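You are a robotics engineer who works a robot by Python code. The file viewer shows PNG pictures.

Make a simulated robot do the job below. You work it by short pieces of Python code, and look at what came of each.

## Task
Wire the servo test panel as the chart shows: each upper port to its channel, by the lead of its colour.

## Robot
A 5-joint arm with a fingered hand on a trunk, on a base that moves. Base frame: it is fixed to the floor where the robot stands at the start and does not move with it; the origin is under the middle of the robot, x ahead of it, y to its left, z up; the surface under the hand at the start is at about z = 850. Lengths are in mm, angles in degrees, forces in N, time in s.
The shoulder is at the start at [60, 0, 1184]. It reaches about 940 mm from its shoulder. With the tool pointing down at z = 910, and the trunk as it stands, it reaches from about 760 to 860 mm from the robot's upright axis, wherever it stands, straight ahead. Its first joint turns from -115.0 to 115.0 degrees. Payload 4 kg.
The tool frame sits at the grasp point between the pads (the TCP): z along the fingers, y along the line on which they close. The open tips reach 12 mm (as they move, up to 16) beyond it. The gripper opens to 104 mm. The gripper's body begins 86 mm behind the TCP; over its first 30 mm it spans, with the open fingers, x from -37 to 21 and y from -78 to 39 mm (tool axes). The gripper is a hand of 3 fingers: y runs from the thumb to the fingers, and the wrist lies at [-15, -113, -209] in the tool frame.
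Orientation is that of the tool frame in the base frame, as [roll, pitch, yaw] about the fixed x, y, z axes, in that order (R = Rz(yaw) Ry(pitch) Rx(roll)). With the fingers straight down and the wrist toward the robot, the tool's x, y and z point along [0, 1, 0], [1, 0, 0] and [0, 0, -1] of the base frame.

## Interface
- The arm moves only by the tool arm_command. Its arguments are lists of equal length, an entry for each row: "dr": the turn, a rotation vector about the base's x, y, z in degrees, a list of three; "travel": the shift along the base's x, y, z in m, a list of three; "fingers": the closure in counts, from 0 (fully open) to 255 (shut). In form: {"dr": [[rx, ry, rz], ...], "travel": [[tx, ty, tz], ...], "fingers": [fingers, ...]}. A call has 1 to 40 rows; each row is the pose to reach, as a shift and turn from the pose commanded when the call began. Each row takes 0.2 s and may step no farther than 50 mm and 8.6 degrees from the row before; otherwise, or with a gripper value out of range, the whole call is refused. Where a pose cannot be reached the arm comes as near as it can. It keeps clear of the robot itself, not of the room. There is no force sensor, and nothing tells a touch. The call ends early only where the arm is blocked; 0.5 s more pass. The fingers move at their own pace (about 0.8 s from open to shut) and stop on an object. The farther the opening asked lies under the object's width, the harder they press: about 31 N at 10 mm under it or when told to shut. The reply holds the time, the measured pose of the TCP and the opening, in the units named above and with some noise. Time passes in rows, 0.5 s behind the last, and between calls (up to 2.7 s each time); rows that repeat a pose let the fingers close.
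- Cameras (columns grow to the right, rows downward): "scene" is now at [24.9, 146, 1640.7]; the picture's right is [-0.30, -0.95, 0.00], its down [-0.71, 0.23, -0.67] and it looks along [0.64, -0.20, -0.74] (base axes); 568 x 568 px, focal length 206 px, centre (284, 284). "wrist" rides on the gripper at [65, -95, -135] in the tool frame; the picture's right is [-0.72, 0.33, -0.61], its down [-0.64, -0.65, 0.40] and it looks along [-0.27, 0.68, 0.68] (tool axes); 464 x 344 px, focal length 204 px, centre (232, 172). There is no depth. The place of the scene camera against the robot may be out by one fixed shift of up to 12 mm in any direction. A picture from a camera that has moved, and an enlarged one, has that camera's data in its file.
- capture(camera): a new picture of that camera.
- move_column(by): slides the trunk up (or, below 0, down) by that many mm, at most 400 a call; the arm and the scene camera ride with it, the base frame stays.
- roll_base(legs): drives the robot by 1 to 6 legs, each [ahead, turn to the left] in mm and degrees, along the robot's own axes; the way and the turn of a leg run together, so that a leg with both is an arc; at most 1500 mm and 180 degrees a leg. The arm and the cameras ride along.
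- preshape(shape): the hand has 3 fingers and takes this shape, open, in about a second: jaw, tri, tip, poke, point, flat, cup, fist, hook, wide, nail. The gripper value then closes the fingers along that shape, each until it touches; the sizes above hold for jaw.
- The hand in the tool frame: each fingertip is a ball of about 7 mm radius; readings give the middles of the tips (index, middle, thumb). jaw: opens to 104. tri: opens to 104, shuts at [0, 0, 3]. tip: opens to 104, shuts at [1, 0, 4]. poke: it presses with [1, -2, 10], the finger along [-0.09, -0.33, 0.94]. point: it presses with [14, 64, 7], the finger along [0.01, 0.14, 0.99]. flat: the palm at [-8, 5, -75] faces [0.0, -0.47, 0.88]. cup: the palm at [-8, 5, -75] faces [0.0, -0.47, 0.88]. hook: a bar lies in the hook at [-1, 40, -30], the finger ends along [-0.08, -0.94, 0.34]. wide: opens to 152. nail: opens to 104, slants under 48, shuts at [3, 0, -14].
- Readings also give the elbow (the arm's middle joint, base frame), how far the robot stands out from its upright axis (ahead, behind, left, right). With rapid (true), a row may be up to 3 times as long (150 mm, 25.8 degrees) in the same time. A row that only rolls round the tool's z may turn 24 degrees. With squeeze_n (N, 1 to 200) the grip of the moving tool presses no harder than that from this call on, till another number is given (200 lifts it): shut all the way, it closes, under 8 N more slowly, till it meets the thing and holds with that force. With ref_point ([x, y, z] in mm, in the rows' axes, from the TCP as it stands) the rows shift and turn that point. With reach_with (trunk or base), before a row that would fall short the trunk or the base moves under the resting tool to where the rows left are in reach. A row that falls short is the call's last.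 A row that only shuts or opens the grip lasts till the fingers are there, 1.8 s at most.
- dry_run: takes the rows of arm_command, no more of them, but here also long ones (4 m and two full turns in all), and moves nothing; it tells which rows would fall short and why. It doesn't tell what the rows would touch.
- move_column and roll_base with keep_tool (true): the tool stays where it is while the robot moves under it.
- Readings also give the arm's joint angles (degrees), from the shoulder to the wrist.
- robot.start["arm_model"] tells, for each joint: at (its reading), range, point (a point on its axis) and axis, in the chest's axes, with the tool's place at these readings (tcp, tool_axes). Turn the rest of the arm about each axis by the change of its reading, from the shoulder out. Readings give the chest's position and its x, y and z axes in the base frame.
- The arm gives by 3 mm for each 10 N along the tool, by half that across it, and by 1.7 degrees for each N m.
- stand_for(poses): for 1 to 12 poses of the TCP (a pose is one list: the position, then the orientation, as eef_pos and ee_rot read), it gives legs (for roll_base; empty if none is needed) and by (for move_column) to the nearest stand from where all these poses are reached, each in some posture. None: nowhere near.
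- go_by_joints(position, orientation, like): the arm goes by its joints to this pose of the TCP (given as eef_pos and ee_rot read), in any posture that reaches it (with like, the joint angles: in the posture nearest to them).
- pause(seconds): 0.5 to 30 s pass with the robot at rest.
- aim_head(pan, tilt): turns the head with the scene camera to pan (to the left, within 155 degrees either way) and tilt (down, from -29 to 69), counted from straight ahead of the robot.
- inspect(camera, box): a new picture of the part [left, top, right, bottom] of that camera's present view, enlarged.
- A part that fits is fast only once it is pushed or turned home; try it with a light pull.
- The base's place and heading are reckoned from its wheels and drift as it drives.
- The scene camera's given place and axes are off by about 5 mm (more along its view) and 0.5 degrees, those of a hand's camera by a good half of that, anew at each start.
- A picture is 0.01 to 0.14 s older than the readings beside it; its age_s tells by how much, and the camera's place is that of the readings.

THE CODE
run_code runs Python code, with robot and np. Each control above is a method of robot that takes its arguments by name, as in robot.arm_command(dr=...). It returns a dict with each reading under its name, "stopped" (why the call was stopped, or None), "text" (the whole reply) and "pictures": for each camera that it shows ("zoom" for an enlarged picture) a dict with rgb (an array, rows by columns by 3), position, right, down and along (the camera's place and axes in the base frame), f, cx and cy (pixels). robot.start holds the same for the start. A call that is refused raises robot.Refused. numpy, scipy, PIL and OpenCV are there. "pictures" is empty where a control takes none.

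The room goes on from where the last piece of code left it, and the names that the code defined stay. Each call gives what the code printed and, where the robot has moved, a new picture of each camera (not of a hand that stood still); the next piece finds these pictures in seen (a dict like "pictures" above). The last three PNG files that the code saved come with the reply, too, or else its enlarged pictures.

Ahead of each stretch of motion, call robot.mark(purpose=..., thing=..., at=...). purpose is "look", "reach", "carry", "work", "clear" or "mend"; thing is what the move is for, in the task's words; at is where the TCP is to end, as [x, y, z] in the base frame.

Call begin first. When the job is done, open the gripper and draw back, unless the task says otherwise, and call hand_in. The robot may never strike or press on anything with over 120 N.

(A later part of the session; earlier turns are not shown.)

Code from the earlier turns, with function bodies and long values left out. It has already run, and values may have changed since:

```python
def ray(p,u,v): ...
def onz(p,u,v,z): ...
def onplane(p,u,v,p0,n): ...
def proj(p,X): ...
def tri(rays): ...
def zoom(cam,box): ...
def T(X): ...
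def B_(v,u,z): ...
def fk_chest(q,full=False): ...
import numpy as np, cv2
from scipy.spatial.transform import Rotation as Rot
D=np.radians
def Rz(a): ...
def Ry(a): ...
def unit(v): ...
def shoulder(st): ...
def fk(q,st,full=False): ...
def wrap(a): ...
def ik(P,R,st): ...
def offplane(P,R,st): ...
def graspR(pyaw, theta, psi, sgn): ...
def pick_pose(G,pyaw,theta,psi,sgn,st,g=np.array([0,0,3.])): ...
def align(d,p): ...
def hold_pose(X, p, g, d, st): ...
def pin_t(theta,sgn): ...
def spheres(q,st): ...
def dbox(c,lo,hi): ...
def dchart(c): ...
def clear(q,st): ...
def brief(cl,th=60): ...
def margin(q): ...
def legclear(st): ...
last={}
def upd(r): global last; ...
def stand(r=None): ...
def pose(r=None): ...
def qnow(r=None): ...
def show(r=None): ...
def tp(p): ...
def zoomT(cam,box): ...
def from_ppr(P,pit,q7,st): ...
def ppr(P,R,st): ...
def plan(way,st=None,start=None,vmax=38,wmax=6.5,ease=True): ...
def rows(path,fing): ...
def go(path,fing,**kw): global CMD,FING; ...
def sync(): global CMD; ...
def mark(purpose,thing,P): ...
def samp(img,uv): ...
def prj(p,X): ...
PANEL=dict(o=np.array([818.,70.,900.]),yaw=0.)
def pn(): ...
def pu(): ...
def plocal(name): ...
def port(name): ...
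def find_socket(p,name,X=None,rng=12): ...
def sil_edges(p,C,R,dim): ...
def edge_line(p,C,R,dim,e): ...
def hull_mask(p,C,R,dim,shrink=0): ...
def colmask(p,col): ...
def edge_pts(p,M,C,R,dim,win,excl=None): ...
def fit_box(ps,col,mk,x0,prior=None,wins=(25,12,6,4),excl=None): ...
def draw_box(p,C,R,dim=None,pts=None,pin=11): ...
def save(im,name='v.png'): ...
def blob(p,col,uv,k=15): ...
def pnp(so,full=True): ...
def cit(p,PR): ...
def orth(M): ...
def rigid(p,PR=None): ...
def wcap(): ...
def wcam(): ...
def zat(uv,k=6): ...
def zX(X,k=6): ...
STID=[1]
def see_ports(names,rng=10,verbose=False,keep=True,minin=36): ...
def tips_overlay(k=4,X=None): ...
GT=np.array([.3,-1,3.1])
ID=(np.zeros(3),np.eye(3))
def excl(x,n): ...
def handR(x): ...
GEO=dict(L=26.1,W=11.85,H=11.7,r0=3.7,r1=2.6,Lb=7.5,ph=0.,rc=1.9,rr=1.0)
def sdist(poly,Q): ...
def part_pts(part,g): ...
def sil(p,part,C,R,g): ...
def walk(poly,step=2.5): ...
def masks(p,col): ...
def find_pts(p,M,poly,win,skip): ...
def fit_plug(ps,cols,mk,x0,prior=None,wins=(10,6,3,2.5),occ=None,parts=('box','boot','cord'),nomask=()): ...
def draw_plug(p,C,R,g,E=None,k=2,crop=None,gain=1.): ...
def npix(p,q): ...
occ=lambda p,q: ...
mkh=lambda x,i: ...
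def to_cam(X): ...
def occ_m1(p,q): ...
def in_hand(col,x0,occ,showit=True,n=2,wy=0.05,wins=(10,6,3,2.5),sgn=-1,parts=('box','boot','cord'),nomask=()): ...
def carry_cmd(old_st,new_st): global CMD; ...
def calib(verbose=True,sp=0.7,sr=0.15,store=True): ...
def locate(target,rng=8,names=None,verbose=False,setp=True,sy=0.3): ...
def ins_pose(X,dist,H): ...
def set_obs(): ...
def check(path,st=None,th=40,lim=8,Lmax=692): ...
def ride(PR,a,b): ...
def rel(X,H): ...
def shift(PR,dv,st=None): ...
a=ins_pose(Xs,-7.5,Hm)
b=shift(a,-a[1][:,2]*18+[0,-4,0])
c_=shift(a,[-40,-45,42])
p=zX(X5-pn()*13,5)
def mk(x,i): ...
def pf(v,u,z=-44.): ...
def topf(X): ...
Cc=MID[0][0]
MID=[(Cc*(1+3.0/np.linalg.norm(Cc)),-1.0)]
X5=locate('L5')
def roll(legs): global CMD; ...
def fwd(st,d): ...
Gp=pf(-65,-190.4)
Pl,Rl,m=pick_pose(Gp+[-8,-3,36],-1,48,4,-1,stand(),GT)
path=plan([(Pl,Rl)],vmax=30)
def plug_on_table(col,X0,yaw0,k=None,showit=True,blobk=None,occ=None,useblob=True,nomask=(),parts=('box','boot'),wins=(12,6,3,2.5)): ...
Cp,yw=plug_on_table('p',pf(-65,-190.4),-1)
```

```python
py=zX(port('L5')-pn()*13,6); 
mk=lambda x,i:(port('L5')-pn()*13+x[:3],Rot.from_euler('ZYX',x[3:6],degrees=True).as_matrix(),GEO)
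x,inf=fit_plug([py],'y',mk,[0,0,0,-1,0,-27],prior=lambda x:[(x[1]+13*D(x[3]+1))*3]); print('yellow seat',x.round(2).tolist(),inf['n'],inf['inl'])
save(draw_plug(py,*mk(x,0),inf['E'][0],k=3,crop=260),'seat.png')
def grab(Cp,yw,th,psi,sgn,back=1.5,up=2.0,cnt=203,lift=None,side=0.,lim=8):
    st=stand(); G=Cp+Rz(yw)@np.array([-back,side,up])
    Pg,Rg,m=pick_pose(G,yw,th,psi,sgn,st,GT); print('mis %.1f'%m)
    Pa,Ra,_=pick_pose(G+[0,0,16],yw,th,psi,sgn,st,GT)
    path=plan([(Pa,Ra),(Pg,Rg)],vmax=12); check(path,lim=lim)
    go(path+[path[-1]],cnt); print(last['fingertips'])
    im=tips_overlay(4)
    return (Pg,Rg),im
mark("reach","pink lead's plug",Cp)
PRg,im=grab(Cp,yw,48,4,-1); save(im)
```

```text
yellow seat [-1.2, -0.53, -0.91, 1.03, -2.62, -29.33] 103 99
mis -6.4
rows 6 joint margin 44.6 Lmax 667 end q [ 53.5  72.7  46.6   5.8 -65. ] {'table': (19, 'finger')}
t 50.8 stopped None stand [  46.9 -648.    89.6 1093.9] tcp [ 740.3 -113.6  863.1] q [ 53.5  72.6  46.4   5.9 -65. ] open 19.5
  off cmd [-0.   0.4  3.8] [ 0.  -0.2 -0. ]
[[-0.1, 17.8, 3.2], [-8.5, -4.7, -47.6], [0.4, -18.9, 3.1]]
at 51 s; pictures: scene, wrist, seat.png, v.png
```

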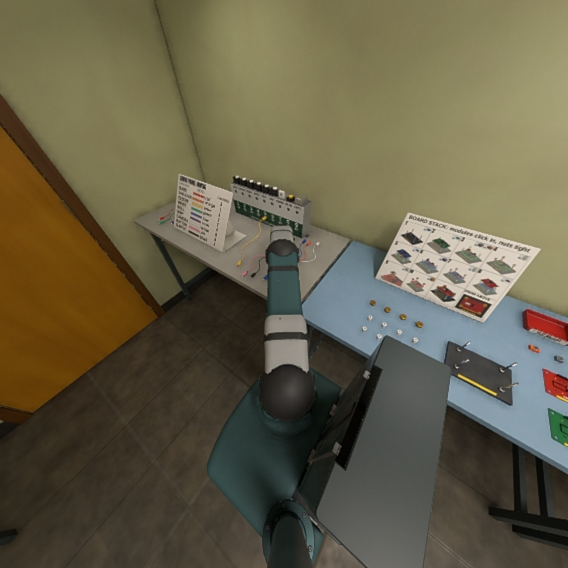

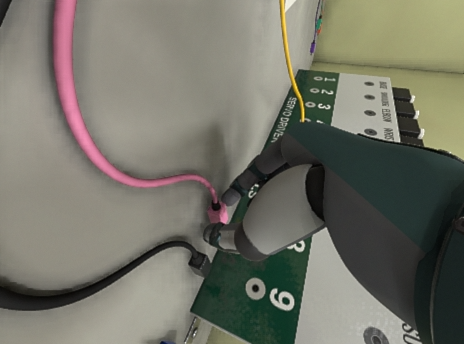

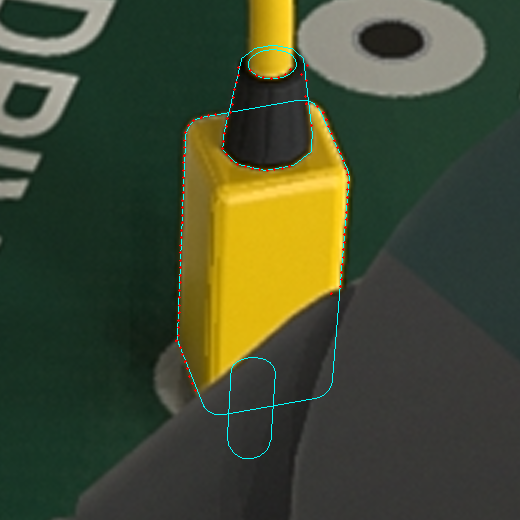

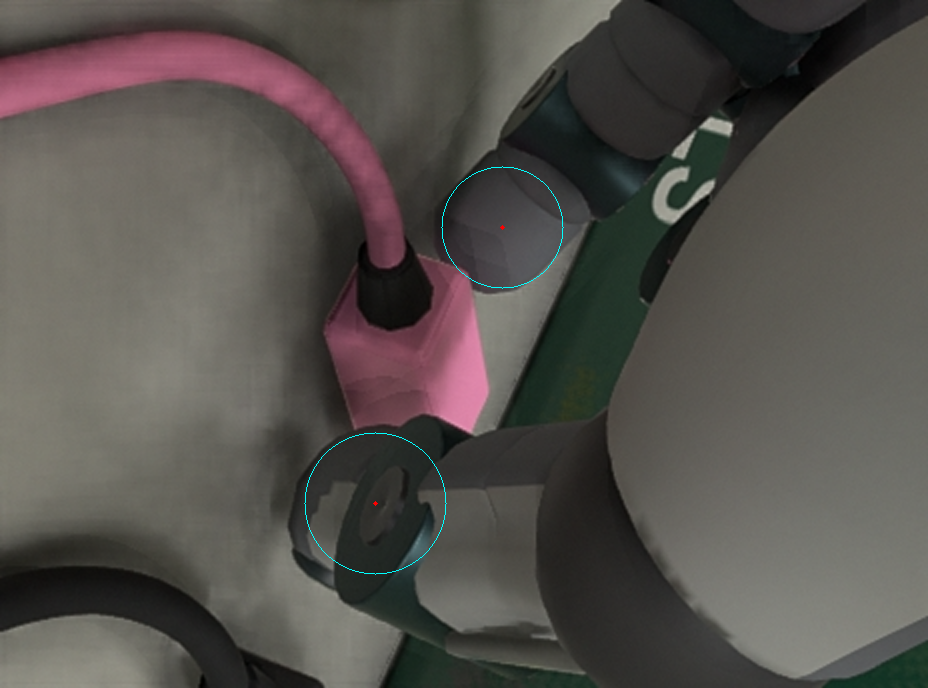

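```python
locate('L9',setp=False)
a=shift(PRg,[0,0,1.3]); go([a],255); print(last['fingertips'])
X6=port('L6'); mark("carry","pink lead's plug to channel 6",X6-pn()*40)
Hn=dict(tip=np.array([-13.8,-.8,25.]),d=pin_t(47.5,-1))
st=stand()
for d in (290,310,330):
    s2=fwd(st,d); check([hold_pose(X6-pn()*k,pn(),Hn['tip'],Hn['d'],s2) for k in (20,-16)],s2,lim=0,Lmax=720)
path=plan([shift(a,[-4,4,25])],vmax=14); go(path,255)
Hd=in_hand('p',[1.5,-1,7,47.5,1,-2],occ_m1); print(last['fingertips'])
```

```text
locate L9 ['L1', 'L2', 'L3', 'L9', 'U1', 'U2', 'U3', 'U4'] [806.57, -146.05, 897.14, -0.01, 0.14, -1.01] moved [0.63, -0.67, -1.67] sd [0.39, 0.09, 0.06] maxres 0.1
t 51.5 stopped None stand [  47.1 -647.9   89.6 1093.8] tcp [ 740.2 -114.1  862.4] q [ 53.5  72.4  46.9   5.8 -65. ] open 3.6
  off cmd [-0.1 -0.1  1.8] [-0.  -0.1  0. ]
[[1.0, 12.0, 5.1], [-8.5, -4.7, -47.6], [0.9, -13.1, 3.3]]
rows 2 joint margin 43.4 Lmax 669 end q [ 63.9  67.   45.4  26.4 -89.6] {'panel': (22, 'finger')}
rows 2 joint margin 46.9 Lmax 662 end q [ 65.1  65.   49.1  25.2 -91.3] {'panel': (22, 'finger')}
rows 2 joint margin 45.6 Lmax 656 end q [ 66.4  63.3  52.4  24.1 -92.9] {'panel': (22, 'finger')}
t 52.7 stopped None stand [  47.3 -647.8   89.6 1093.8] tcp [ 737.2 -108.7  885.3] q [ 53.1  69.7  48.    7.3 -64.8] open 6.4
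  off cmd [ 0.9  1.3 -0.3] [ 0.1  0.1 -0.2]
hand [1.63, -1.7, 4.9, 46.83, 0.72, -1.36] 303 285 0.23 tip [-14.1, -1.41, 21.67] ym -0.1
[[1.9, 9.8, 4.5], [-9.0, -3.1, -56.0], [-0.4, -11.1, 3.4]]
at 53 s; pictures: scene, wrist, hand.png
```

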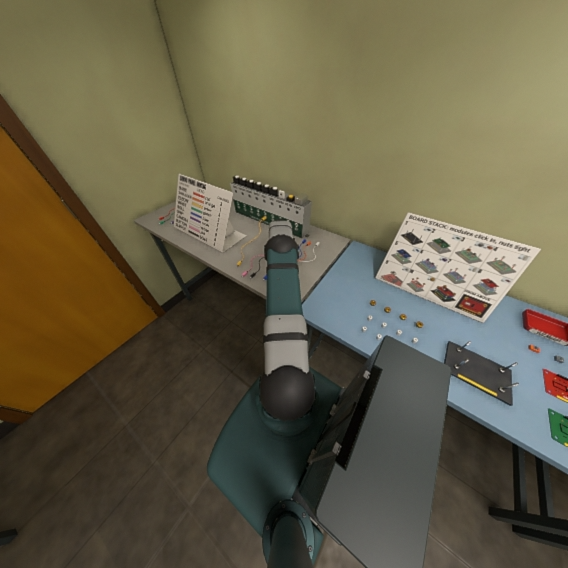

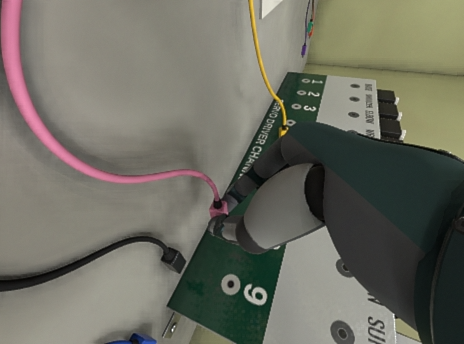

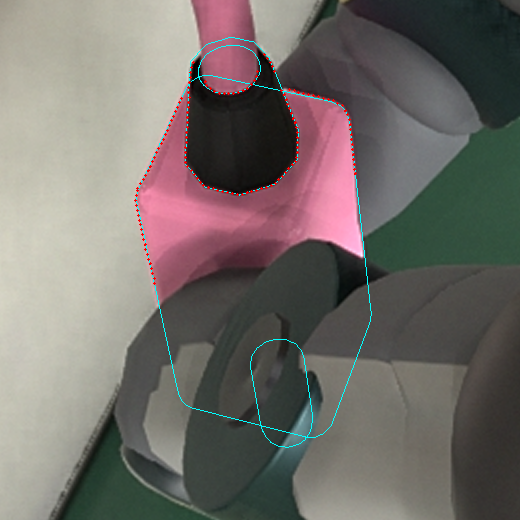

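```python
GEO0=dict(GEO)
def geo_b(b,c=-.05): return dict(GEO0,L=26+2*b,W=GEO0['W']+2*b,H=GEO0['H']+2*b,rr=GEO0['rr']+b,r0=GEO0['r0']-c,r1=GEO0['r1']-c,rc=GEO0['rc']+c)
def in_hand(col,x0,occ,showit=True,n=2,wy=1.0,wins=(10,6,3,2.5),sgn=-1,parts=('box','boot','cord'),nomask=(),b=0.12):
    ps=[rigid(zX(CMD[0]+CMD[1]@np.array(x0[:3]),6),ID) for _ in range(n)]; g=geo_b(b,-.05 if b else 0)
    def hR(x):
        p=pin_t(x[0],sgn); y=np.array([0,1.,0]); return np.array([p,y,np.cross(p,y)]).T@Rz(x[1])@Rot.from_euler('x',x[2],degrees=True).as_matrix()
    mkh=lambda x,i:(x[:3],hR(x[3:6]),g); ym=(last['fingertips'][0][1]+last['fingertips'][2][1])/2+.3
    xh,inf=fit_plug(ps,col*n,mkh,x0,prior=lambda x:[(x[1]-ym)*wy],occ=occ,wins=wins,parts=parts,nomask=nomask); C_,R_,_=mkh(xh,0); tip=C_+R_[:,0]*23
    print('hand',xh.round(2).tolist(),inf['n'],inf['inl'],inf['med'],'tip',tip.round(2).tolist(),'ym %.1f'%ym)
    if showit: save(draw_plug(ps[0],C_,R_,g,inf['E'][0],k=2,crop=260,gain=1.4),'hand.png')
    return dict(x=xh,C=C_,R=R_,tip=tip,d=R_[:,0],ym=ym,Cc=to_cam(C_),pic=ps[0])
Hd=in_hand('p',Hd['x'],occ_m1,showit=False)
st=stand(); s2=fwd(st,262); check([hold_pose(X6-pn()*k,pn(),Hd['tip'],Hd['d'],s2) for k in (45,-16)],s2)
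tgt=hold_pose(X6-pn()*50+[0,0,8],pn(),Hd['tip'],Hd['d'],s2)
path=plan([ride(tgt,s2,st)],vmax=30); check(path); go(path,255)
roll([[262,0]])
X6=locate('L6',rng=14); set_obs(); Hd=in_hand('p',Hd['x'],occ_m1,showit=False); rel(X6,Hd)
path=plan([ins_pose(X6,15,Hd),ins_pose(X6,5,Hd)],vmax=14); check(path); go(path,255)
X6=locate('L6'); Hd=in_hand('p',Hd['x'],occ_m1); rel(X6,Hd); print(last['fingertips'])
```

```text
hand [0.8, -0.45, 6.81, 46.85, 0.62, -1.56] 298 272 0.19 tip [-14.93, -0.2, 23.58] ym -0.3
rows 2 joint margin 36.8 Lmax 679 end q [ 62.2  70.5  38.8  28.7 -86.4] {'panel': (21, 'finger')}
rows 7 joint margin 49.0 Lmax 659 end q [ 60.   55.1  67.7  14.  -83.3] {}
t 54.7 stopped None stand [  47.3 -647.8   89.6 1093.8] tcp [ 730.3 -238.8  913.9] q [ 60.1  55.2  67.1  14.7 -83.5] open 7.1
  off cmd [ 1.  -0.   2.4] [-0.1  0.1  0.1]
t 56.6 stopped None stand [  48.  -384.4   89.9 1094.1] tcp [728.1  27.1 912.6] q [ 60.1  55.3  67.1  14.7 -83.4] open 6.1
locate L6 ['L6', 'L7', 'U5', 'U6'] [807.15, 18.43, 898.43, 0.15, -0.05, -0.94] moved [-1.29, -1.17, -0.38] sd [0.16, 0.05, 0.04] maxres 0.1
hand [3.08, -0.66, 6.1, 49.42, -2.5, -2.84] 316 299 0.17 tip [-11.87, -1.66, 23.55] ym 0.2
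tip rel socket [-53.93, 3.68, 6.87] dir err [-3.5, -1.2]
rows 6 joint margin 47.8 Lmax 661 end q [ 61.9  64.9  49.8  23.8 -90.7] {}
t 58.2 stopped None stand [  48.2 -383.9   89.9 1094.1] tcp [778.7  22.5 904.9] q [ 62.   65.1  49.1  24.4 -90.8] open 7.5
  off cmd [2.1 0.2 1.1] [-0.2 -0.  -0.2]
locate L6 ['L1', 'L7', 'L8', 'U6'] [806.96, 19.1, 898.63, 0.1, 0.01, -0.89] moved [-0.19, 0.67, 0.2] sd [0.08, 0.03, 0.03] maxres 0.3
hand [2.88, -0.93, 5.51, 49.0, -3.93, 1.35] 317 295 0.18 tip [-12.18, -2.5, 22.82] ym -0.4
tip rel socket [-5.12, -1.1, 0.82] dir err [-1.1, 1.0]
[[1.0, 9.5, 3.7], [-9.7, -2.0, -58.9], [2.1, -10.8, 3.6]]
at 58 s; pictures: scene, wrist, hand.png
```

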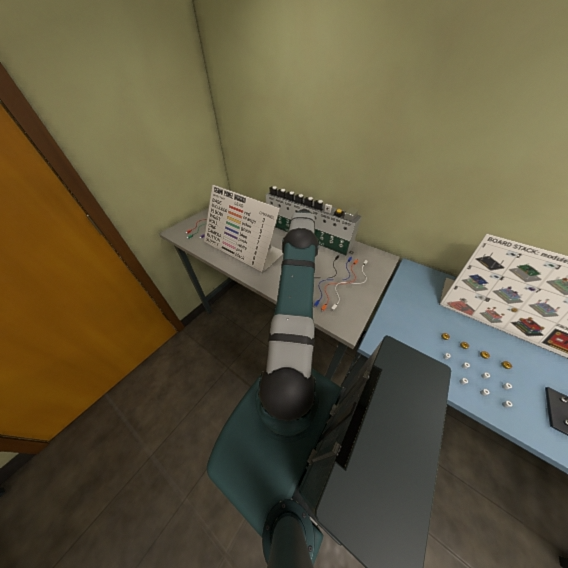

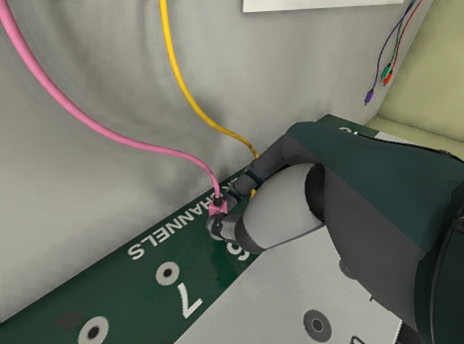

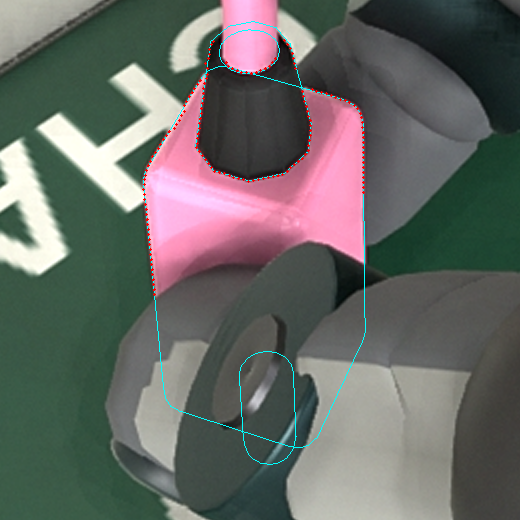

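```python
for i in range(2):
    upd(robot.pause(seconds=0.5)); print(last['opening'],last['fingertips'])
    Hd=in_hand('p',Hd['x'],occ_m1,n=1,showit=(i==1))
```

```text
7.6 [[1.0, 9.5, 3.7], [-9.7, -2.0, -58.9], [2.1, -10.8, 3.6]]
hand [2.85, -0.96, 5.53, 48.86, -4.14, 1.22] 157 146 0.22 tip [-12.24, -2.62, 22.8] ym -0.4
7.6 [[1.0, 9.5, 3.7], [-9.7, -2.0, -58.9], [2.1, -10.8, 3.6]]
hand [2.83, -0.58, 5.84, 49.31, -3.25, 1.77] 159 141 0.14 tip [-12.15, -1.89, 23.25] ym -0.4
at 59 s; pictures: scene, wrist, hand.png
```

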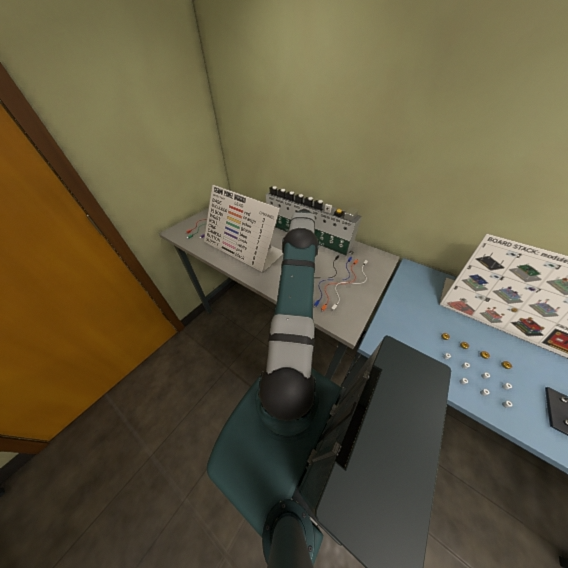

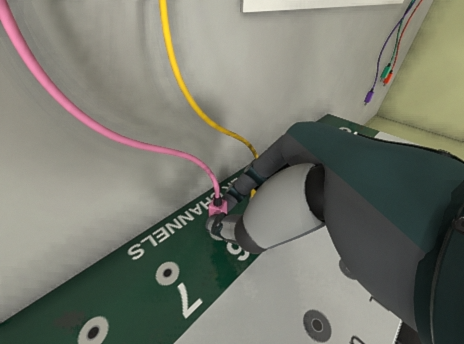

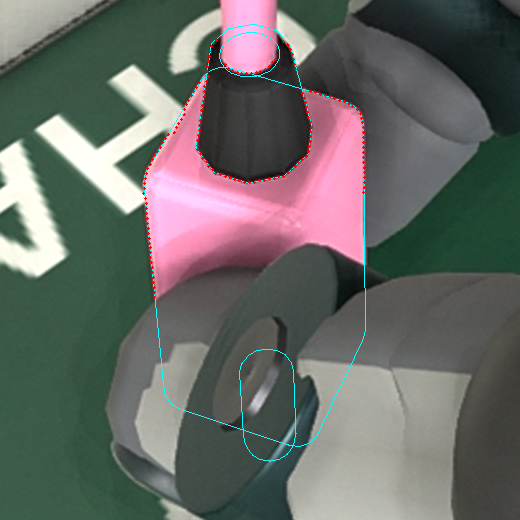

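```python
def measure(name,col,H,occ,**kw):
    X=locate(name,setp=False); H2=in_hand(col,H['x'],occ,**kw); r_=rel(X,H2); return X,H2,r_
def soft_d(H,X):
    """keep the hand's present attitude when the plug is within 1.5 degrees of square"""
    cur=CMD[1].T@pn(); e=np.degrees(np.arccos(np.clip(cur@H['d'],-1,1))); w=0 if e<1.5 else 1-1/e
    return dict(H,d=unit(cur*(1-w)+H['d']*w))
def insert(name,col,H,occ,thing,lim=8,deep=15.5,**kw):
    global INS
    X=port(name).copy(); Hs=soft_d(H,X); INS=dict(X=X,H=Hs)
    mark("work",thing,ins_pose(X,-10,Hs)[0]); check([ins_pose(X,d,Hs) for d in (3,-deep)],lim=lim,Lmax=695)
    go([ins_pose(X,d,Hs) for d in (3,1.2,-1,-3.5,-6.5)],255)
    X1,H1,r1=measure(name,col,H,occ,**kw)
    if r1[0]<1.8 or np.hypot(*r1[1:])>1.9: print('NOT IN?'); return H1
    return seat(name,col,H1,occ,thing,deep,**kw)
def seat(name,col,H1,occ,thing,deep=15.5,**kw):
    X,Hs=INS['X'],INS['H']
    go([ins_pose(X,d,Hs) for d in (-9.5,-12.5,-deep+.7,-deep)],255)
    X2,H2,r2=measure(name,col,H1,occ,**kw); print(last['fingertips'])
    if r2[0]<8 or (X2-X)@pn()<2.5: print('NOT HOME?'); return H2
    return pull(name,col,H2,occ,thing,X2,r2,deep,**kw)
def pull(name,col,H2,occ,thing,X2,r2,deep,**kw):
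    X,Hs=INS['X'],INS['H']; d0=-deep+(X2-X)@pn()+1.2; INS['d0']=d0
    mark("work","light pull on "+thing,ins_pose(X,d0+2.5,Hs)[0])
    go([ins_pose(X,d,Hs) for d in ((d0-deep)/2,d0,d0+2.5)],255)
    X3,H3,r3=measure(name,col,H2,occ,**kw); print('HOLDS' if r3[0]>r2[0]-.8 else 'SLIPPED?'); return H3
Hd=in_hand('p',Hd['x'],occ_m1,n=3,showit=False); rel(X6,Hd)
Hd=insert('L6','p',Hd,occ_m1,"pink lead's plug into channel 6")
```

```text
hand [2.87, -0.95, 5.51, 48.92, -4.07, 1.25] 471 434 0.2 tip [-12.21, -2.59, 22.81] ym -0.4
tip rel socket [-5.11, -1.15, 0.89] dir err [-1.2, 1.2]
rows 2 joint margin 34.6 Lmax 682 end q [ 62.5  71.6  36.6  31.5 -92.2] {'panel': (22, 'finger')}
t 60.8 stopped None stand [  47.6 -384.    89.9 1094.1] tcp [787.1  24.3 905.3] q [ 62.2  68.7  41.7  29.2 -91.7] open 7.6
  off cmd [-1.1  1.2  2.3] [-0.   0.1 -0.1]
locate L6 ['L1', 'L7', 'L8', 'U6'] [808.68, 17.81, 898.23, 0.0, 0.01, -0.86] moved [1.72, -1.29, -0.41] sd [0.08, 0.03, 0.03] maxres 0.5
hand [3.3, -0.77, 5.23, 51.35, -6.9, 4.74] 319 280 0.13 tip [-10.97, -3.53, 23.06] ym -0.9
tip rel socket [4.19, -0.12, -0.11] dir err [-4.3, -0.1]
t 62.0 stopped None stand [  46.3 -383.7   89.9 1092.5] tcp [791.5  23.8 905.7] q [ 62.4  70.9  37.4  31.8 -92.1] open 6.3
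  off cmd [-5.7  0.8  2.7] [-0.2  0.4  0.2]
locate L6 ['L7', 'L8', 'U6'] [813.83, 16.91, 897.78, 0.14, -0.06, -1.12] moved [6.87, -2.19, -0.85] sd [0.18, 0.03, 0.03] maxres 0.2
hand [5.58, -0.32, 3.73, 51.01, -11.39, 7.36] 334 310 0.18 tip [-8.6, -4.86, 21.25] ym 0.2
tip rel socket [5.19, -0.9, 0.52] dir err [-8.1, 2.4]
[[1.2, 8.8, 4.2], [-9.7, -2.0, -58.9], [5.1, -9.0, 2.4]]
NOT HOME?
at 62 s; pictures: scene, wrist, hand.png
```

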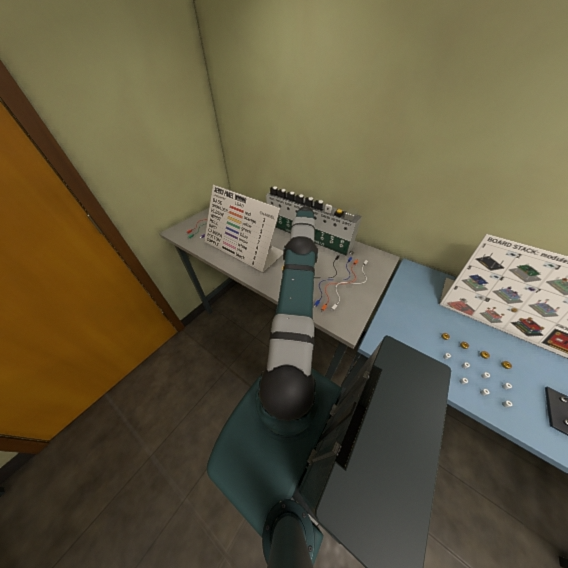

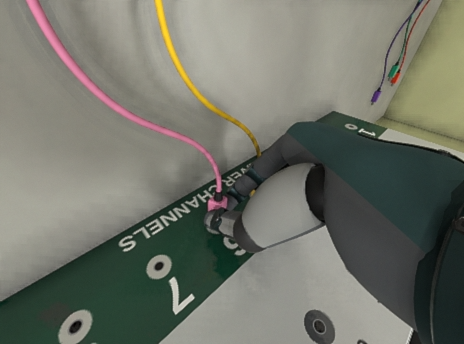

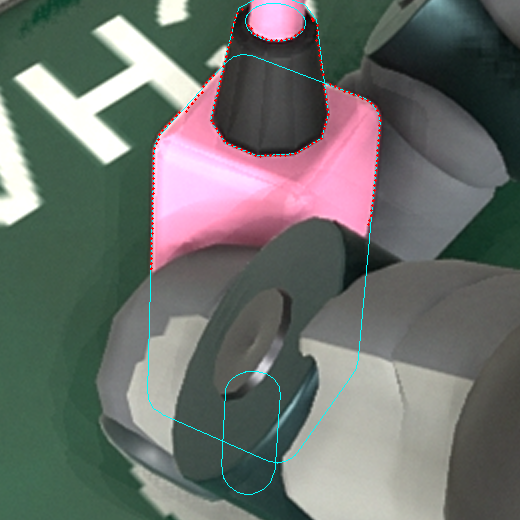

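```python
def ip(d,du=0,dz=0): return ins_pose(INS['X']+pu()*du+[0,0,dz],d,INS['H'])
mark("mend","pink lead's plug into channel 6",ip(-10)[0])
go([ip(-12,-1.5),ip(-9.5,-3,.3),ip(-11,-3.5,.3),ip(-13,-3.7,.3)],255)
X1,H1,r1=measure('L6','p',Hd,occ_m1); print(last['fingertips'],'centre',r1-23*Rz(-PANEL['yaw'])@CMD[1]@H1['d'])
```

```text
t 63.0 stopped None stand [  46.4 -382.4   89.9 1092.6] tcp [790.7  21.9 905.3] q [ 62.4  70.2  38.7  31.3 -92.4] open 6.2
  off cmd [-3.9  2.5  2. ] [-0.1  0.3  0.4]
locate L6 ['L7', 'L8', 'U6'] [812.04, 14.71, 898.22, 0.22, -0.25, -1.2] moved [5.08, -4.39, -0.41] sd [0.18, 0.03, 0.03] maxres 0.5
hand [4.77, 0.2, 4.22, 49.78, -8.78, 7.34] 331 314 0.2 tip [-9.91, -3.31, 21.58] ym 0.2
tip rel socket [5.46, -0.59, 0.3] dir err [-5.2, 2.2]
[[1.2, 8.8, 4.2], [-9.7, -2.0, -58.9], [5.1, -9.0, 2.4]] centre [-17.4   1.5  -0.6]
at 63 s; pictures: scene, wrist, hand.png
```

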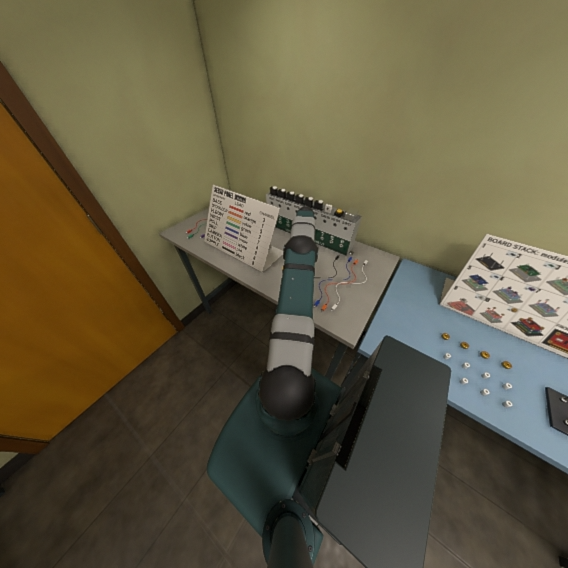

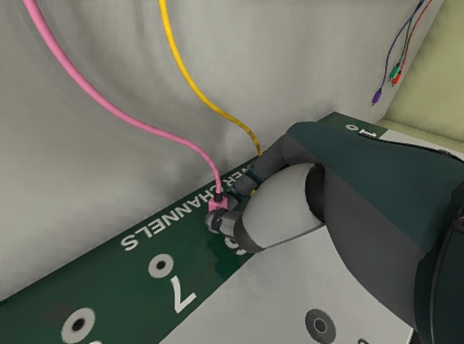

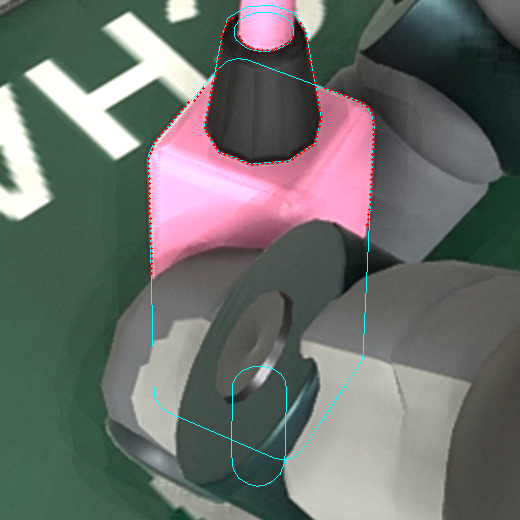

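```python
def blend(A_,B_p,n):
    ka,kb=ppr(*A_,stand()),ppr(*B_p,stand()); o=[]
    for t in np.arange(1,n+1)/n:
        k=ka+(kb-ka)*t; o.append((k[:3],from_ppr(k[:3],k[3],k[4],stand())))
    return o
X0=INS['X'].copy(); INS['H']=H1
path=blend(CMD,ip(-9.5,-2.7,0),3)+[ip(-11.5,-2.7),ip(-13.5,-2.7)]; check(path,Lmax=697); go(path,255)
X1,H1,r1=measure('L6','p',H1,occ_m1); print(last['fingertips'],'centre',r1-23*Rz(-PANEL['yaw'])@CMD[1]@H1['d'])
```

```text
rows 5 joint margin 19.3 Lmax 696 end q [ 62.8  78.4  21.3  45.  -99. ] {'panel': (21, 'thumb')}
t 64.4 stopped None stand [  46.  -382.9   89.9 1092.6] tcp [796.4  22.6 906. ] q [ 62.5  80.8  16.5  47.9 -98.7] open 6.2
  off cmd [-1.   2.6  2. ] [-0.   0.4  0.1]
locate L6 ['L7', 'L8', 'U6'] [810.34, 15.74, 898.34, 0.03, -0.18, -0.98] moved [3.38, -3.36, -0.29] sd [0.16, 0.03, 0.03] maxres 0.3
hand [5.33, 0.04, 4.05, 50.53, -10.55, 8.04] 331 324 0.15 tip [-9.05, -4.16, 21.5] ym 0.2
tip rel socket [9.59, -0.51, 0.33] dir err [-1.9, 0.4]
[[1.2, 8.8, 4.2], [-9.7, -2.0, -58.9], [5.1, -9.0, 2.4]] centre [-13.4   0.2   0.2]
at 64 s; pictures: scene, wrist, hand.png
```

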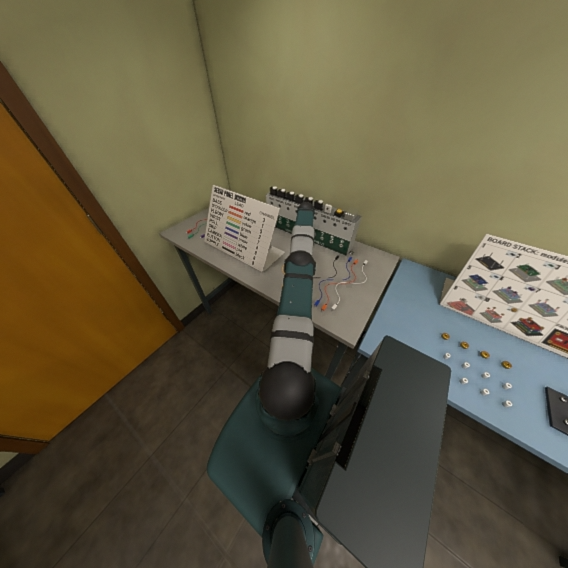

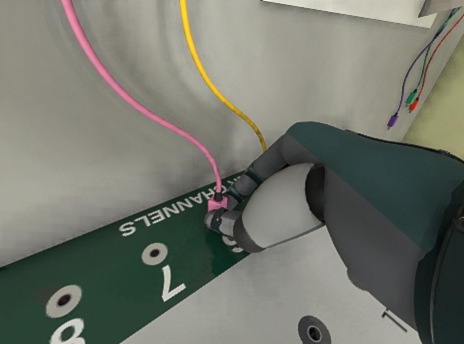

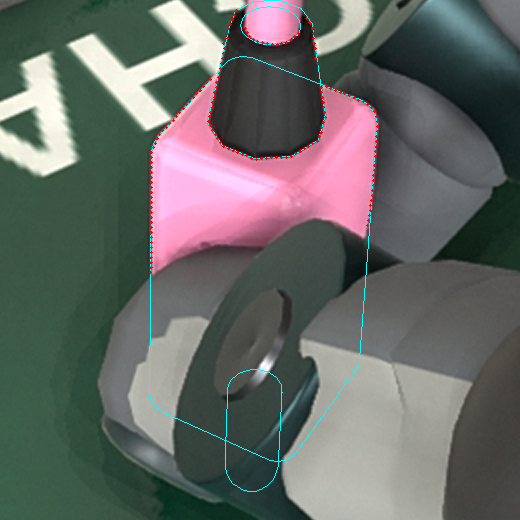

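```python
pp_=unit(pn()+np.array([0,0,np.tan(D(.8))]))
a=hold_pose(INS['X']+pu()*-2.7+pn()*15.5,pp_,INS['H']['tip'],INS['H']['d'],stand())
check([a],Lmax=697.5); mark("work","pink lead's plug into channel 6",a[0]); go([a],255)
X2,H2,r2=measure('L6','p',H1,occ_m1,showit=False)
mark("work","light pull on pink lead's plug",ip(-5)[0])
go([ip(-12,-2.2),ip(-8,-1.2),ip(-5,-.5)],255)
X3,H3,r3=measure('L6','p',H2,occ_m1); print(last['fingertips'])
```

```text
rows 1 joint margin 20.9 Lmax 695 end q [ 62.8  77.8  22.9  43.1 -99.1] {'panel': (19, 'thumb')}
t 64.9 stopped None stand [  45.2 -383.4   89.9 1093.3] tcp [796.2  23.1 906.2] q [ 62.5  79.   20.2  45.3 -98.9] open 6.3
  off cmd [-3.1  3.2  2.5] [-0.3  0.7  0.1]
locate L6 ['L7', 'L8', 'U6'] [811.63, 15.73, 897.85, 0.21, -0.22, -1.25] moved [4.68, -3.37, -0.78] sd [0.16, 0.03, 0.03] maxres 0.4
hand [5.88, 0.34, 3.72, 51.13, -10.0, 8.4] 328 316 0.17 tip [-8.33, -3.66, 21.36] ym 0.0
tip rel socket [9.67, -0.44, 0.19] dir err [-1.8, 0.4]
t 66.1 stopped None stand [  49.6 -384.4   89.8 1093.2] tcp [792.6  22.1 904.3] q [ 62.3  74.1  29.6  40.5 -98.8] open 5.6
  off cmd [ 3.7 -0.2  0.3] [-0.1 -0.3  0.2]
locate L6 ['L7', 'L8', 'U6'] [804.3, 18.92, 898.68, 0.06, 0.22, -1.26] moved [-2.66, -0.18, 0.04] sd [0.17, 0.03, 0.03] maxres 0.4
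hand [3.75, -0.16, 5.46, 49.13, -8.65, 5.14] 320 307 0.16 tip [-11.13, -3.61, 22.66] ym 0.4
tip rel socket [9.29, -0.19, 0.18] dir err [0.5, 0.5]
[[1.2, 8.8, 4.2], [-9.7, -2.0, -58.9], [4.1, -8.7, 2.3]]
at 66 s; pictures: scene, wrist, hand.png
```

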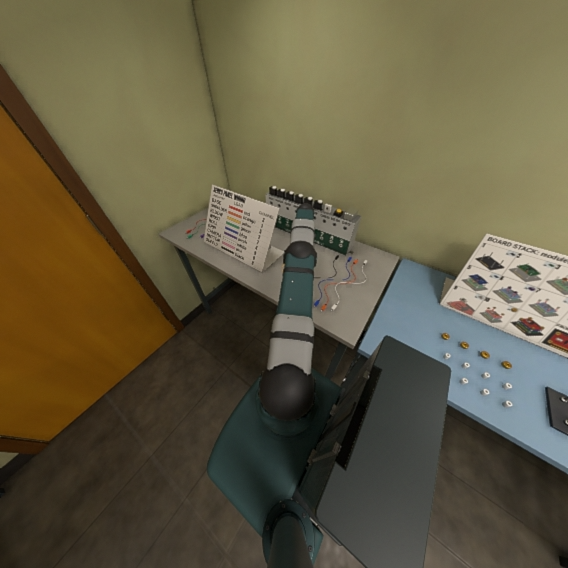

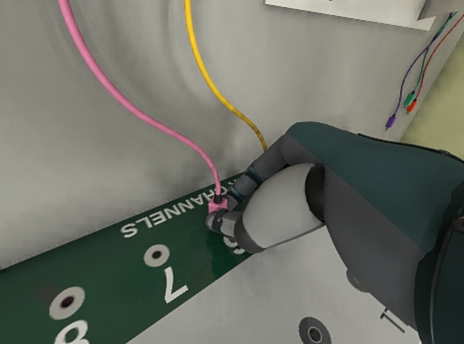

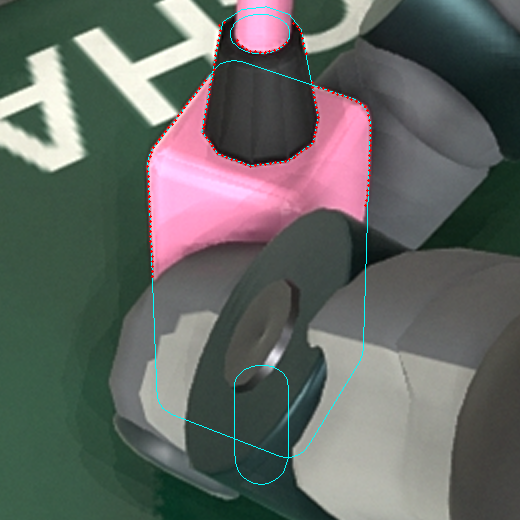

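```python
set_obs()
FAR=dict(b=(-22,-286),k=(-48,-226),w=(0,-358),o=(-22,-321)); NEAR=dict(y=(-405,-136),p=(-405,-194),k=(-391,-230),b=(-367,-290),o=(-370,-324),w=(-345,-358))
print('legs corner',pf(-410,-548),'edge',pf(-452,-800))
for s2 in [(200,-720,45,1143),(205,-715,55,1143),(190,-700,55,1143),(215,-730,45,1143),(170,-680,60,1143)]:
    print(s2,'leg dist %.0f'%np.linalg.norm(pf(-410,-548)[:2]-s2[:2]))
    for col,nm,th in (('b','L7',46),('k','L8',44),('w','L9',48)):
        P,R,m=pick_pose(pf(*FAR[col],-40),-1,th,4,-1,s2,GT); q,o,L=ik(P,R,s2); c1=brief(clear(q,s2),30)
        d=pin_t(th,-1); P,R=hold_pose(port(nm)+pn()*16,pn(),np.array([1,-1,6])+23*d,d,s2); q2,o,L2=ik(P,R,s2)
        P,R=hold_pose(port(nm)+pn()*12,Rz(6)@pn(),np.array([1,-1,6])+23*d,d,s2); q3,o,L3=ik(P,R,s2)
        print('  ',col,'mis %.1f L %.0f'%(m,L),c1,'| ins L %.0f %.0f'%(L2,L3),q2,brief(clear(q2,s2),30))
    P,R,m=pick_pose(pf(*NEAR['o'],-40),179,22,4,-1,s2,GT); print('   orange near',round(m,1),ik(P,R,s2))
```

```text
legs corner [ 389.4 -467.5  854.6] edge [ 343.5 -718.8  854.6]
(200, -720, 45, 1143) leg dist 316
   b mis -0.3 L 553 {'table': (21, 'finger')} | ins L 655 671 [ -5.4  73.   53.  -12.7 -49.5] {'panel': (20, 'finger')}
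   k mis 3.4 L 579 {'table': (23, 'finger')} | ins L 630 644 [ -3.2  65.5  63.3  -6.7 -54.9] {'panel': (18, 'finger')}
   w mis -5.0 L 522 {'table': (20, 'finger')} | ins L 586 598 [ -0.7  59.3  78.1 -17.1 -59.2] {'panel': (21, 'finger')}
   orange near 4.6 (array([-20. ,  58.7,  75.2,  84.8, 143.3]), np.float64(5.5851045305716624e-14), np.float64(595.3764120009263))
(205, -715, 55, 1143) leg dist 309
   b mis -1.2 L 547 {'table': (21, 'finger')} | ins L 650 666 [  5.2  71.6  54.9 -11.6 -51. ] {'panel': (20, 'finger')}
   k mis 2.6 L 573 {'table': (23, 'finger')} | ins L 626 639 [  7.5  64.5  64.7  -6.  -56.1] {'panel': (18, 'finger')}
   w mis -6.0 L 518 {'table': (20, 'finger')} | ins L 583 593 [ 10.   58.4  79.1 -16.  -60.6] {'panel': (21, 'finger')}
   orange near 3.7 (array([ -9.1,  57.3,  78.1,  83.2, 143.3]), np.float64(-5.838987749362272e-15), np.float64(585.9886785362348))
(190, -700, 55, 1143) leg dist 306
   b mis -2.9 L 550 {'table': (21, 'finger')} | ins L 655 669 [  6.5  71.7  52.8  -6.5 -53.9] {'panel': (20, 'finger')}
   k mis 1.0 L 573 {'table': (23, 'finger')} | ins L 631 643 [  8.9  64.9  62.8  -2.2 -58.6] {'panel': (18, 'finger')}
   w mis -7.7 L 522 {'table': (20, 'finger')} | ins L 588 598 [ 11.5  58.6  77.4 -12.2 -63.4] {'panel': (21, 'finger')}
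   orange near 1.2 (array([ -6.6,  56.3,  80.2,  82.2, 143.3]), np.float64(-1.8008671582074743e-13), np.float64(579.0964807769058))
(215, -730, 45, 1143) leg dist 315
   b mis 1.1 L 548 {'table': (21, 'finger')} | ins L 648 665 [ -6.5  72.6  56.1 -18.9 -46.6] {'panel': (20, 'finger')}
   k mis 4.8 L 576 {'table': (23, 'finger')} | ins L 623 638 [ -4.4  64.8  66.1 -11.1 -52.6] {'panel': (18, 'finger')}
   w mis -3.6 L 516 {'table': (20, 'finger')} | ins L 578 591 [ -1.9  58.9  80.4 -21.4 -56.7] {'panel': (21, 'finger')}
   orange near 6.8 (array([-22.2,  59.2,  74.2,  85.3, 143.3]), np.float64(-2.0180795431682736e-15), np.float64(598.8030262899069))
(170, -680, 60, 1143) leg dist 305
   b mis -5.6 L 555 {'panel': (29, 'finger'), 'table': (21, 'finger')} | ins L 663 676 [ 13.6  72.8  48.5   0.8 -58.1] {'panel': (20, 'finger')}
   k mis -1.6 L 576 {'table': (23, 'finger')} | ins L 641 650 [ 16.1  66.   59.2   3.5 -62.3] {'panel': (18, 'finger')}
   w mis -10.4 L 531 {'table': (20, 'finger')} | ins L 599 606 [ 18.8  59.4  74.2  -6.7 -67.4] {'panel': (21, 'finger')}
   orange near -3.0 (array([  2.6,  55.2,  82.5,  80.9, 143.3]), np.float64(-5.19863422463179e-15), np.float64(571.146356648238))
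at 66 s; pictures: none, as the robot has not moved
```

```python
def release(a,cnt=194,back=20,side=(0,0,0)):
    return [a,a],shift(a,-a[1][:,2]*back+np.array(side))
st=stand(); sF=(192,-722,52,1133)
a=ip(-7.5,-.7); hold,b=release(a)
c_=shift(a,[-70,-30,70])
Pw,Rw,_=pick_pose(np.array([640,-395,1000.]),-1,44,4,-1,sF,GT)
park=ride((Pw,Rw),sF,st); print(park[0],ik(*park,st))
mid=plan([park],start=c_); mid=mid[len(mid)//2]; mid=shift(mid,[0,-40,25])
path=hold+plan([b,c_,mid,park],start=a,vmax=36); check(path)
mark("clear","pink lead's plug",park[0]); go(path,194)
mark("reach","blue lead's plug",pf(*FAR['b']))
roll([[-535,0],[0,-38]])
o=stand(); upd(robot.move_column(by=40)); show(); n=stand(); CMD=(CMD[0]+[0,0,n[3]-o[3]],CMD[1])
```

```text
[200.9 148.6 962.6] (array([ 14.8,  13.2, 135.7, -20.9, -61.5]), np.float64(1.651351330392026e-14), np.float64(331.05584449223954))
rows 23 joint margin 10.4 Lmax 689 end q [ 14.8  13.2 135.7 -20.9 -61.5] {'chart': (31, 'knuckle'), 'panel': (27, 'thumb')}
t 71.2 stopped None stand [  47.8 -383.9   89.9 1093.6] tcp [201.6 149.8 963.4] q [ 15.1  13.2 135.3 -20.1 -61.7] open 27.1
  off cmd [0.7 1.2 0.8] [-0.4 -0.1 -0.2]
t 76.3 stopped None stand [  49.2 -923.7   52.7 1094.1] tcp [ 493.  -592.2  963.2] q [ 15.   13.2 135.4 -20.2 -61.6] open 27.1
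t 77.4 stopped None stand [  48.8 -924.9   52.7 1133.8] tcp [ 493.  -589.7 1002.7] q [ 15.   13.2 135.4 -20.2 -61.6] open 27.1
at 77 s; pictures: scene, wrist
```

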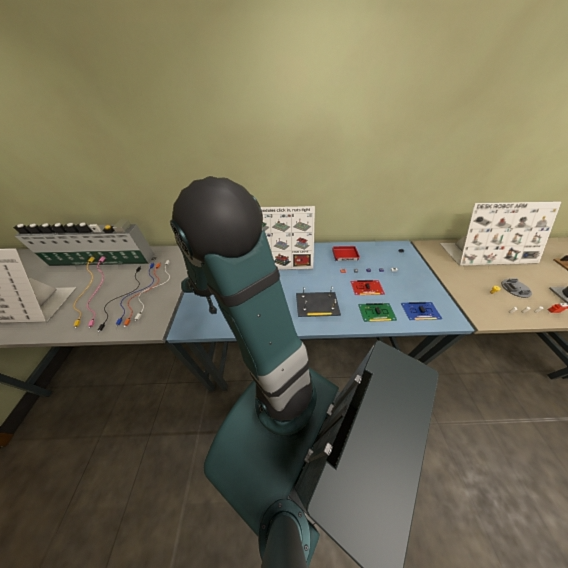

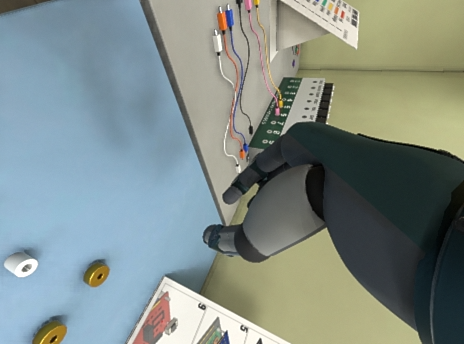

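```python
locate('L9',rng=20,sy=1.0); set_obs()
Sa=zoomT('scene',[55,235,175,345]); Sb=zoomT('scene',[165,330,245,410])
save(Sa['rgb'],'a.png'); save(Sb['rgb'],'b.png')
Wz=zat((240,130),3); save(cv2.resize(Wz['rgb'],None,fx=2,fy=2,interpolation=cv2.INTER_CUBIC),'c.png')
print(prj(Sa,port('L9')),prj(Sb,[397,-469,0]))
```

```text
locate L9 ['L1', 'L2', 'L3', 'L4', 'L7', 'L8', 'L9', 'U1', 'U2', 'U3', 'U4', 'U5', 'U6'] [806.63, -151.43, 903.34, 0.31, -0.18, -0.9] moved [2.23, -5.55, 4.71] sd [0.87, 1.01, 0.29] maxres 0.1
[385.9 123.6] [424.5 433.2]
at 77 s; pictures: a.png, b.png, c.png
```

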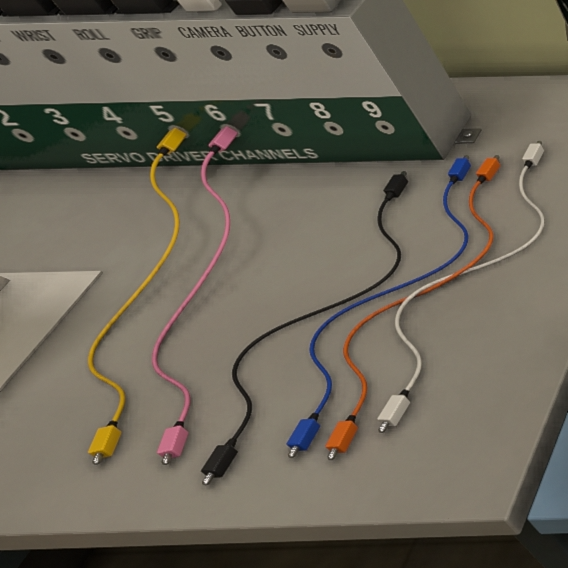

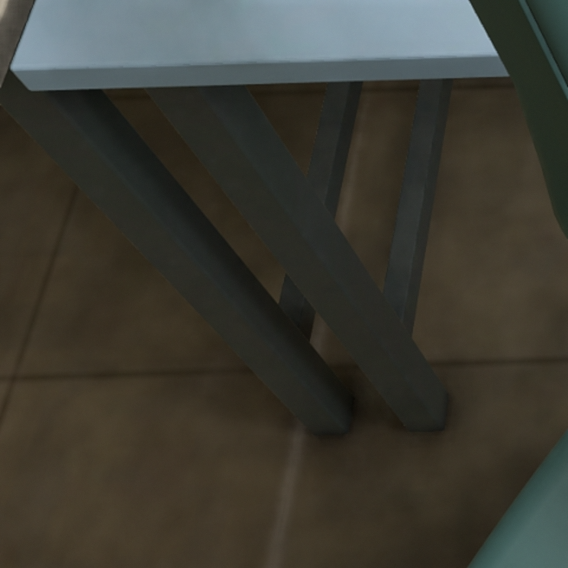

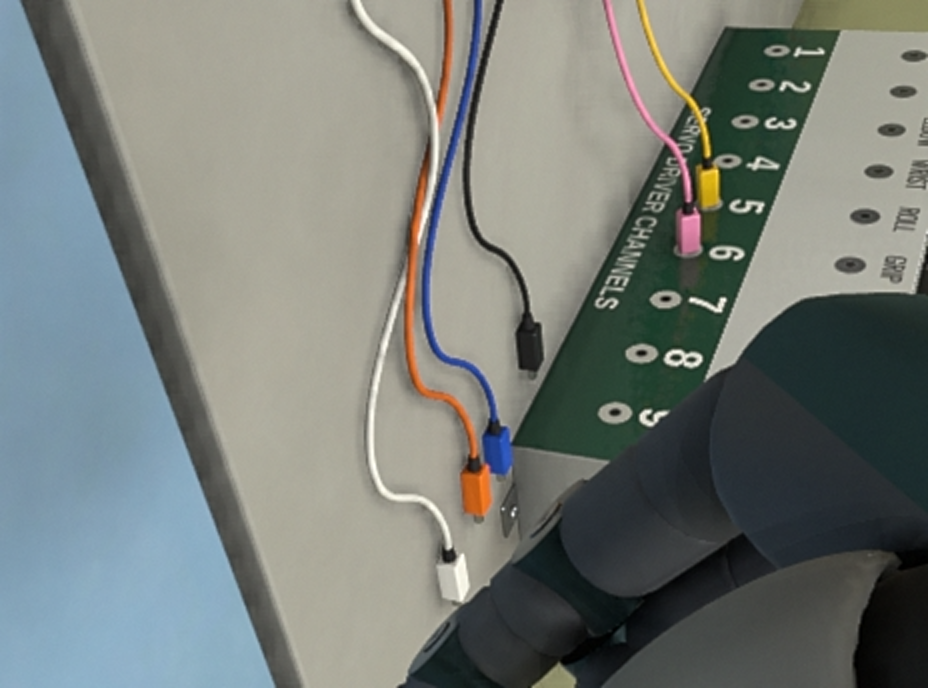

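```python
roll([[245,0]])
Gb=pf(*FAR['b'])
Pl,Rl,m=pick_pose(Gb+[-10,-3,38],-1,45,4,-1,stand(),GT)
path=plan([(Pl,Rl)],vmax=32); check(path); go(path,np.linspace(194,203,len(path)))
locate('L9',rng=14); set_obs()
Cp,yw=plug_on_table('b',pf(*FAR['b']),-1)
```

```text
t 79.5 stopped None stand [ 195.5 -728.    52.8 1133.4] tcp [ 639.3 -395.8 1002. ] q [ 15.   13.1 135.4 -20.2 -61.6] open 27.1
rows 10 joint margin 13.6 Lmax 545 end q [ 10.3  51.1  89.8 -13.6 -62.4] {}
t 81.8 stopped None stand [ 195.3 -728.4   52.8 1133.4] tcp [ 771.3 -218.9  899.5] q [ 10.3  51.   89.6 -12.9 -62.7] open 20.8
  off cmd [-0.4 -0.1 -0.2] [-0.5  0.2  0.1]
locate L9 ['L1', 'L2', 'L3', 'L4', 'L7', 'U1', 'U2', 'U3', 'U4', 'U5', 'U6'] [806.15, -150.41, 900.38, 0.5, -0.19, -1.15] moved [-0.49, 1.02, -2.97] sd [0.24, 0.28, 0.1] maxres 1.5
plug b [781.35, -218.25, -0.8, 0.05, 0.08, 0.11] 151 150 0.18 panel frame [ -23.4 -288.3  -44. ]
at 82 s; pictures: scene, wrist, plug.png
```

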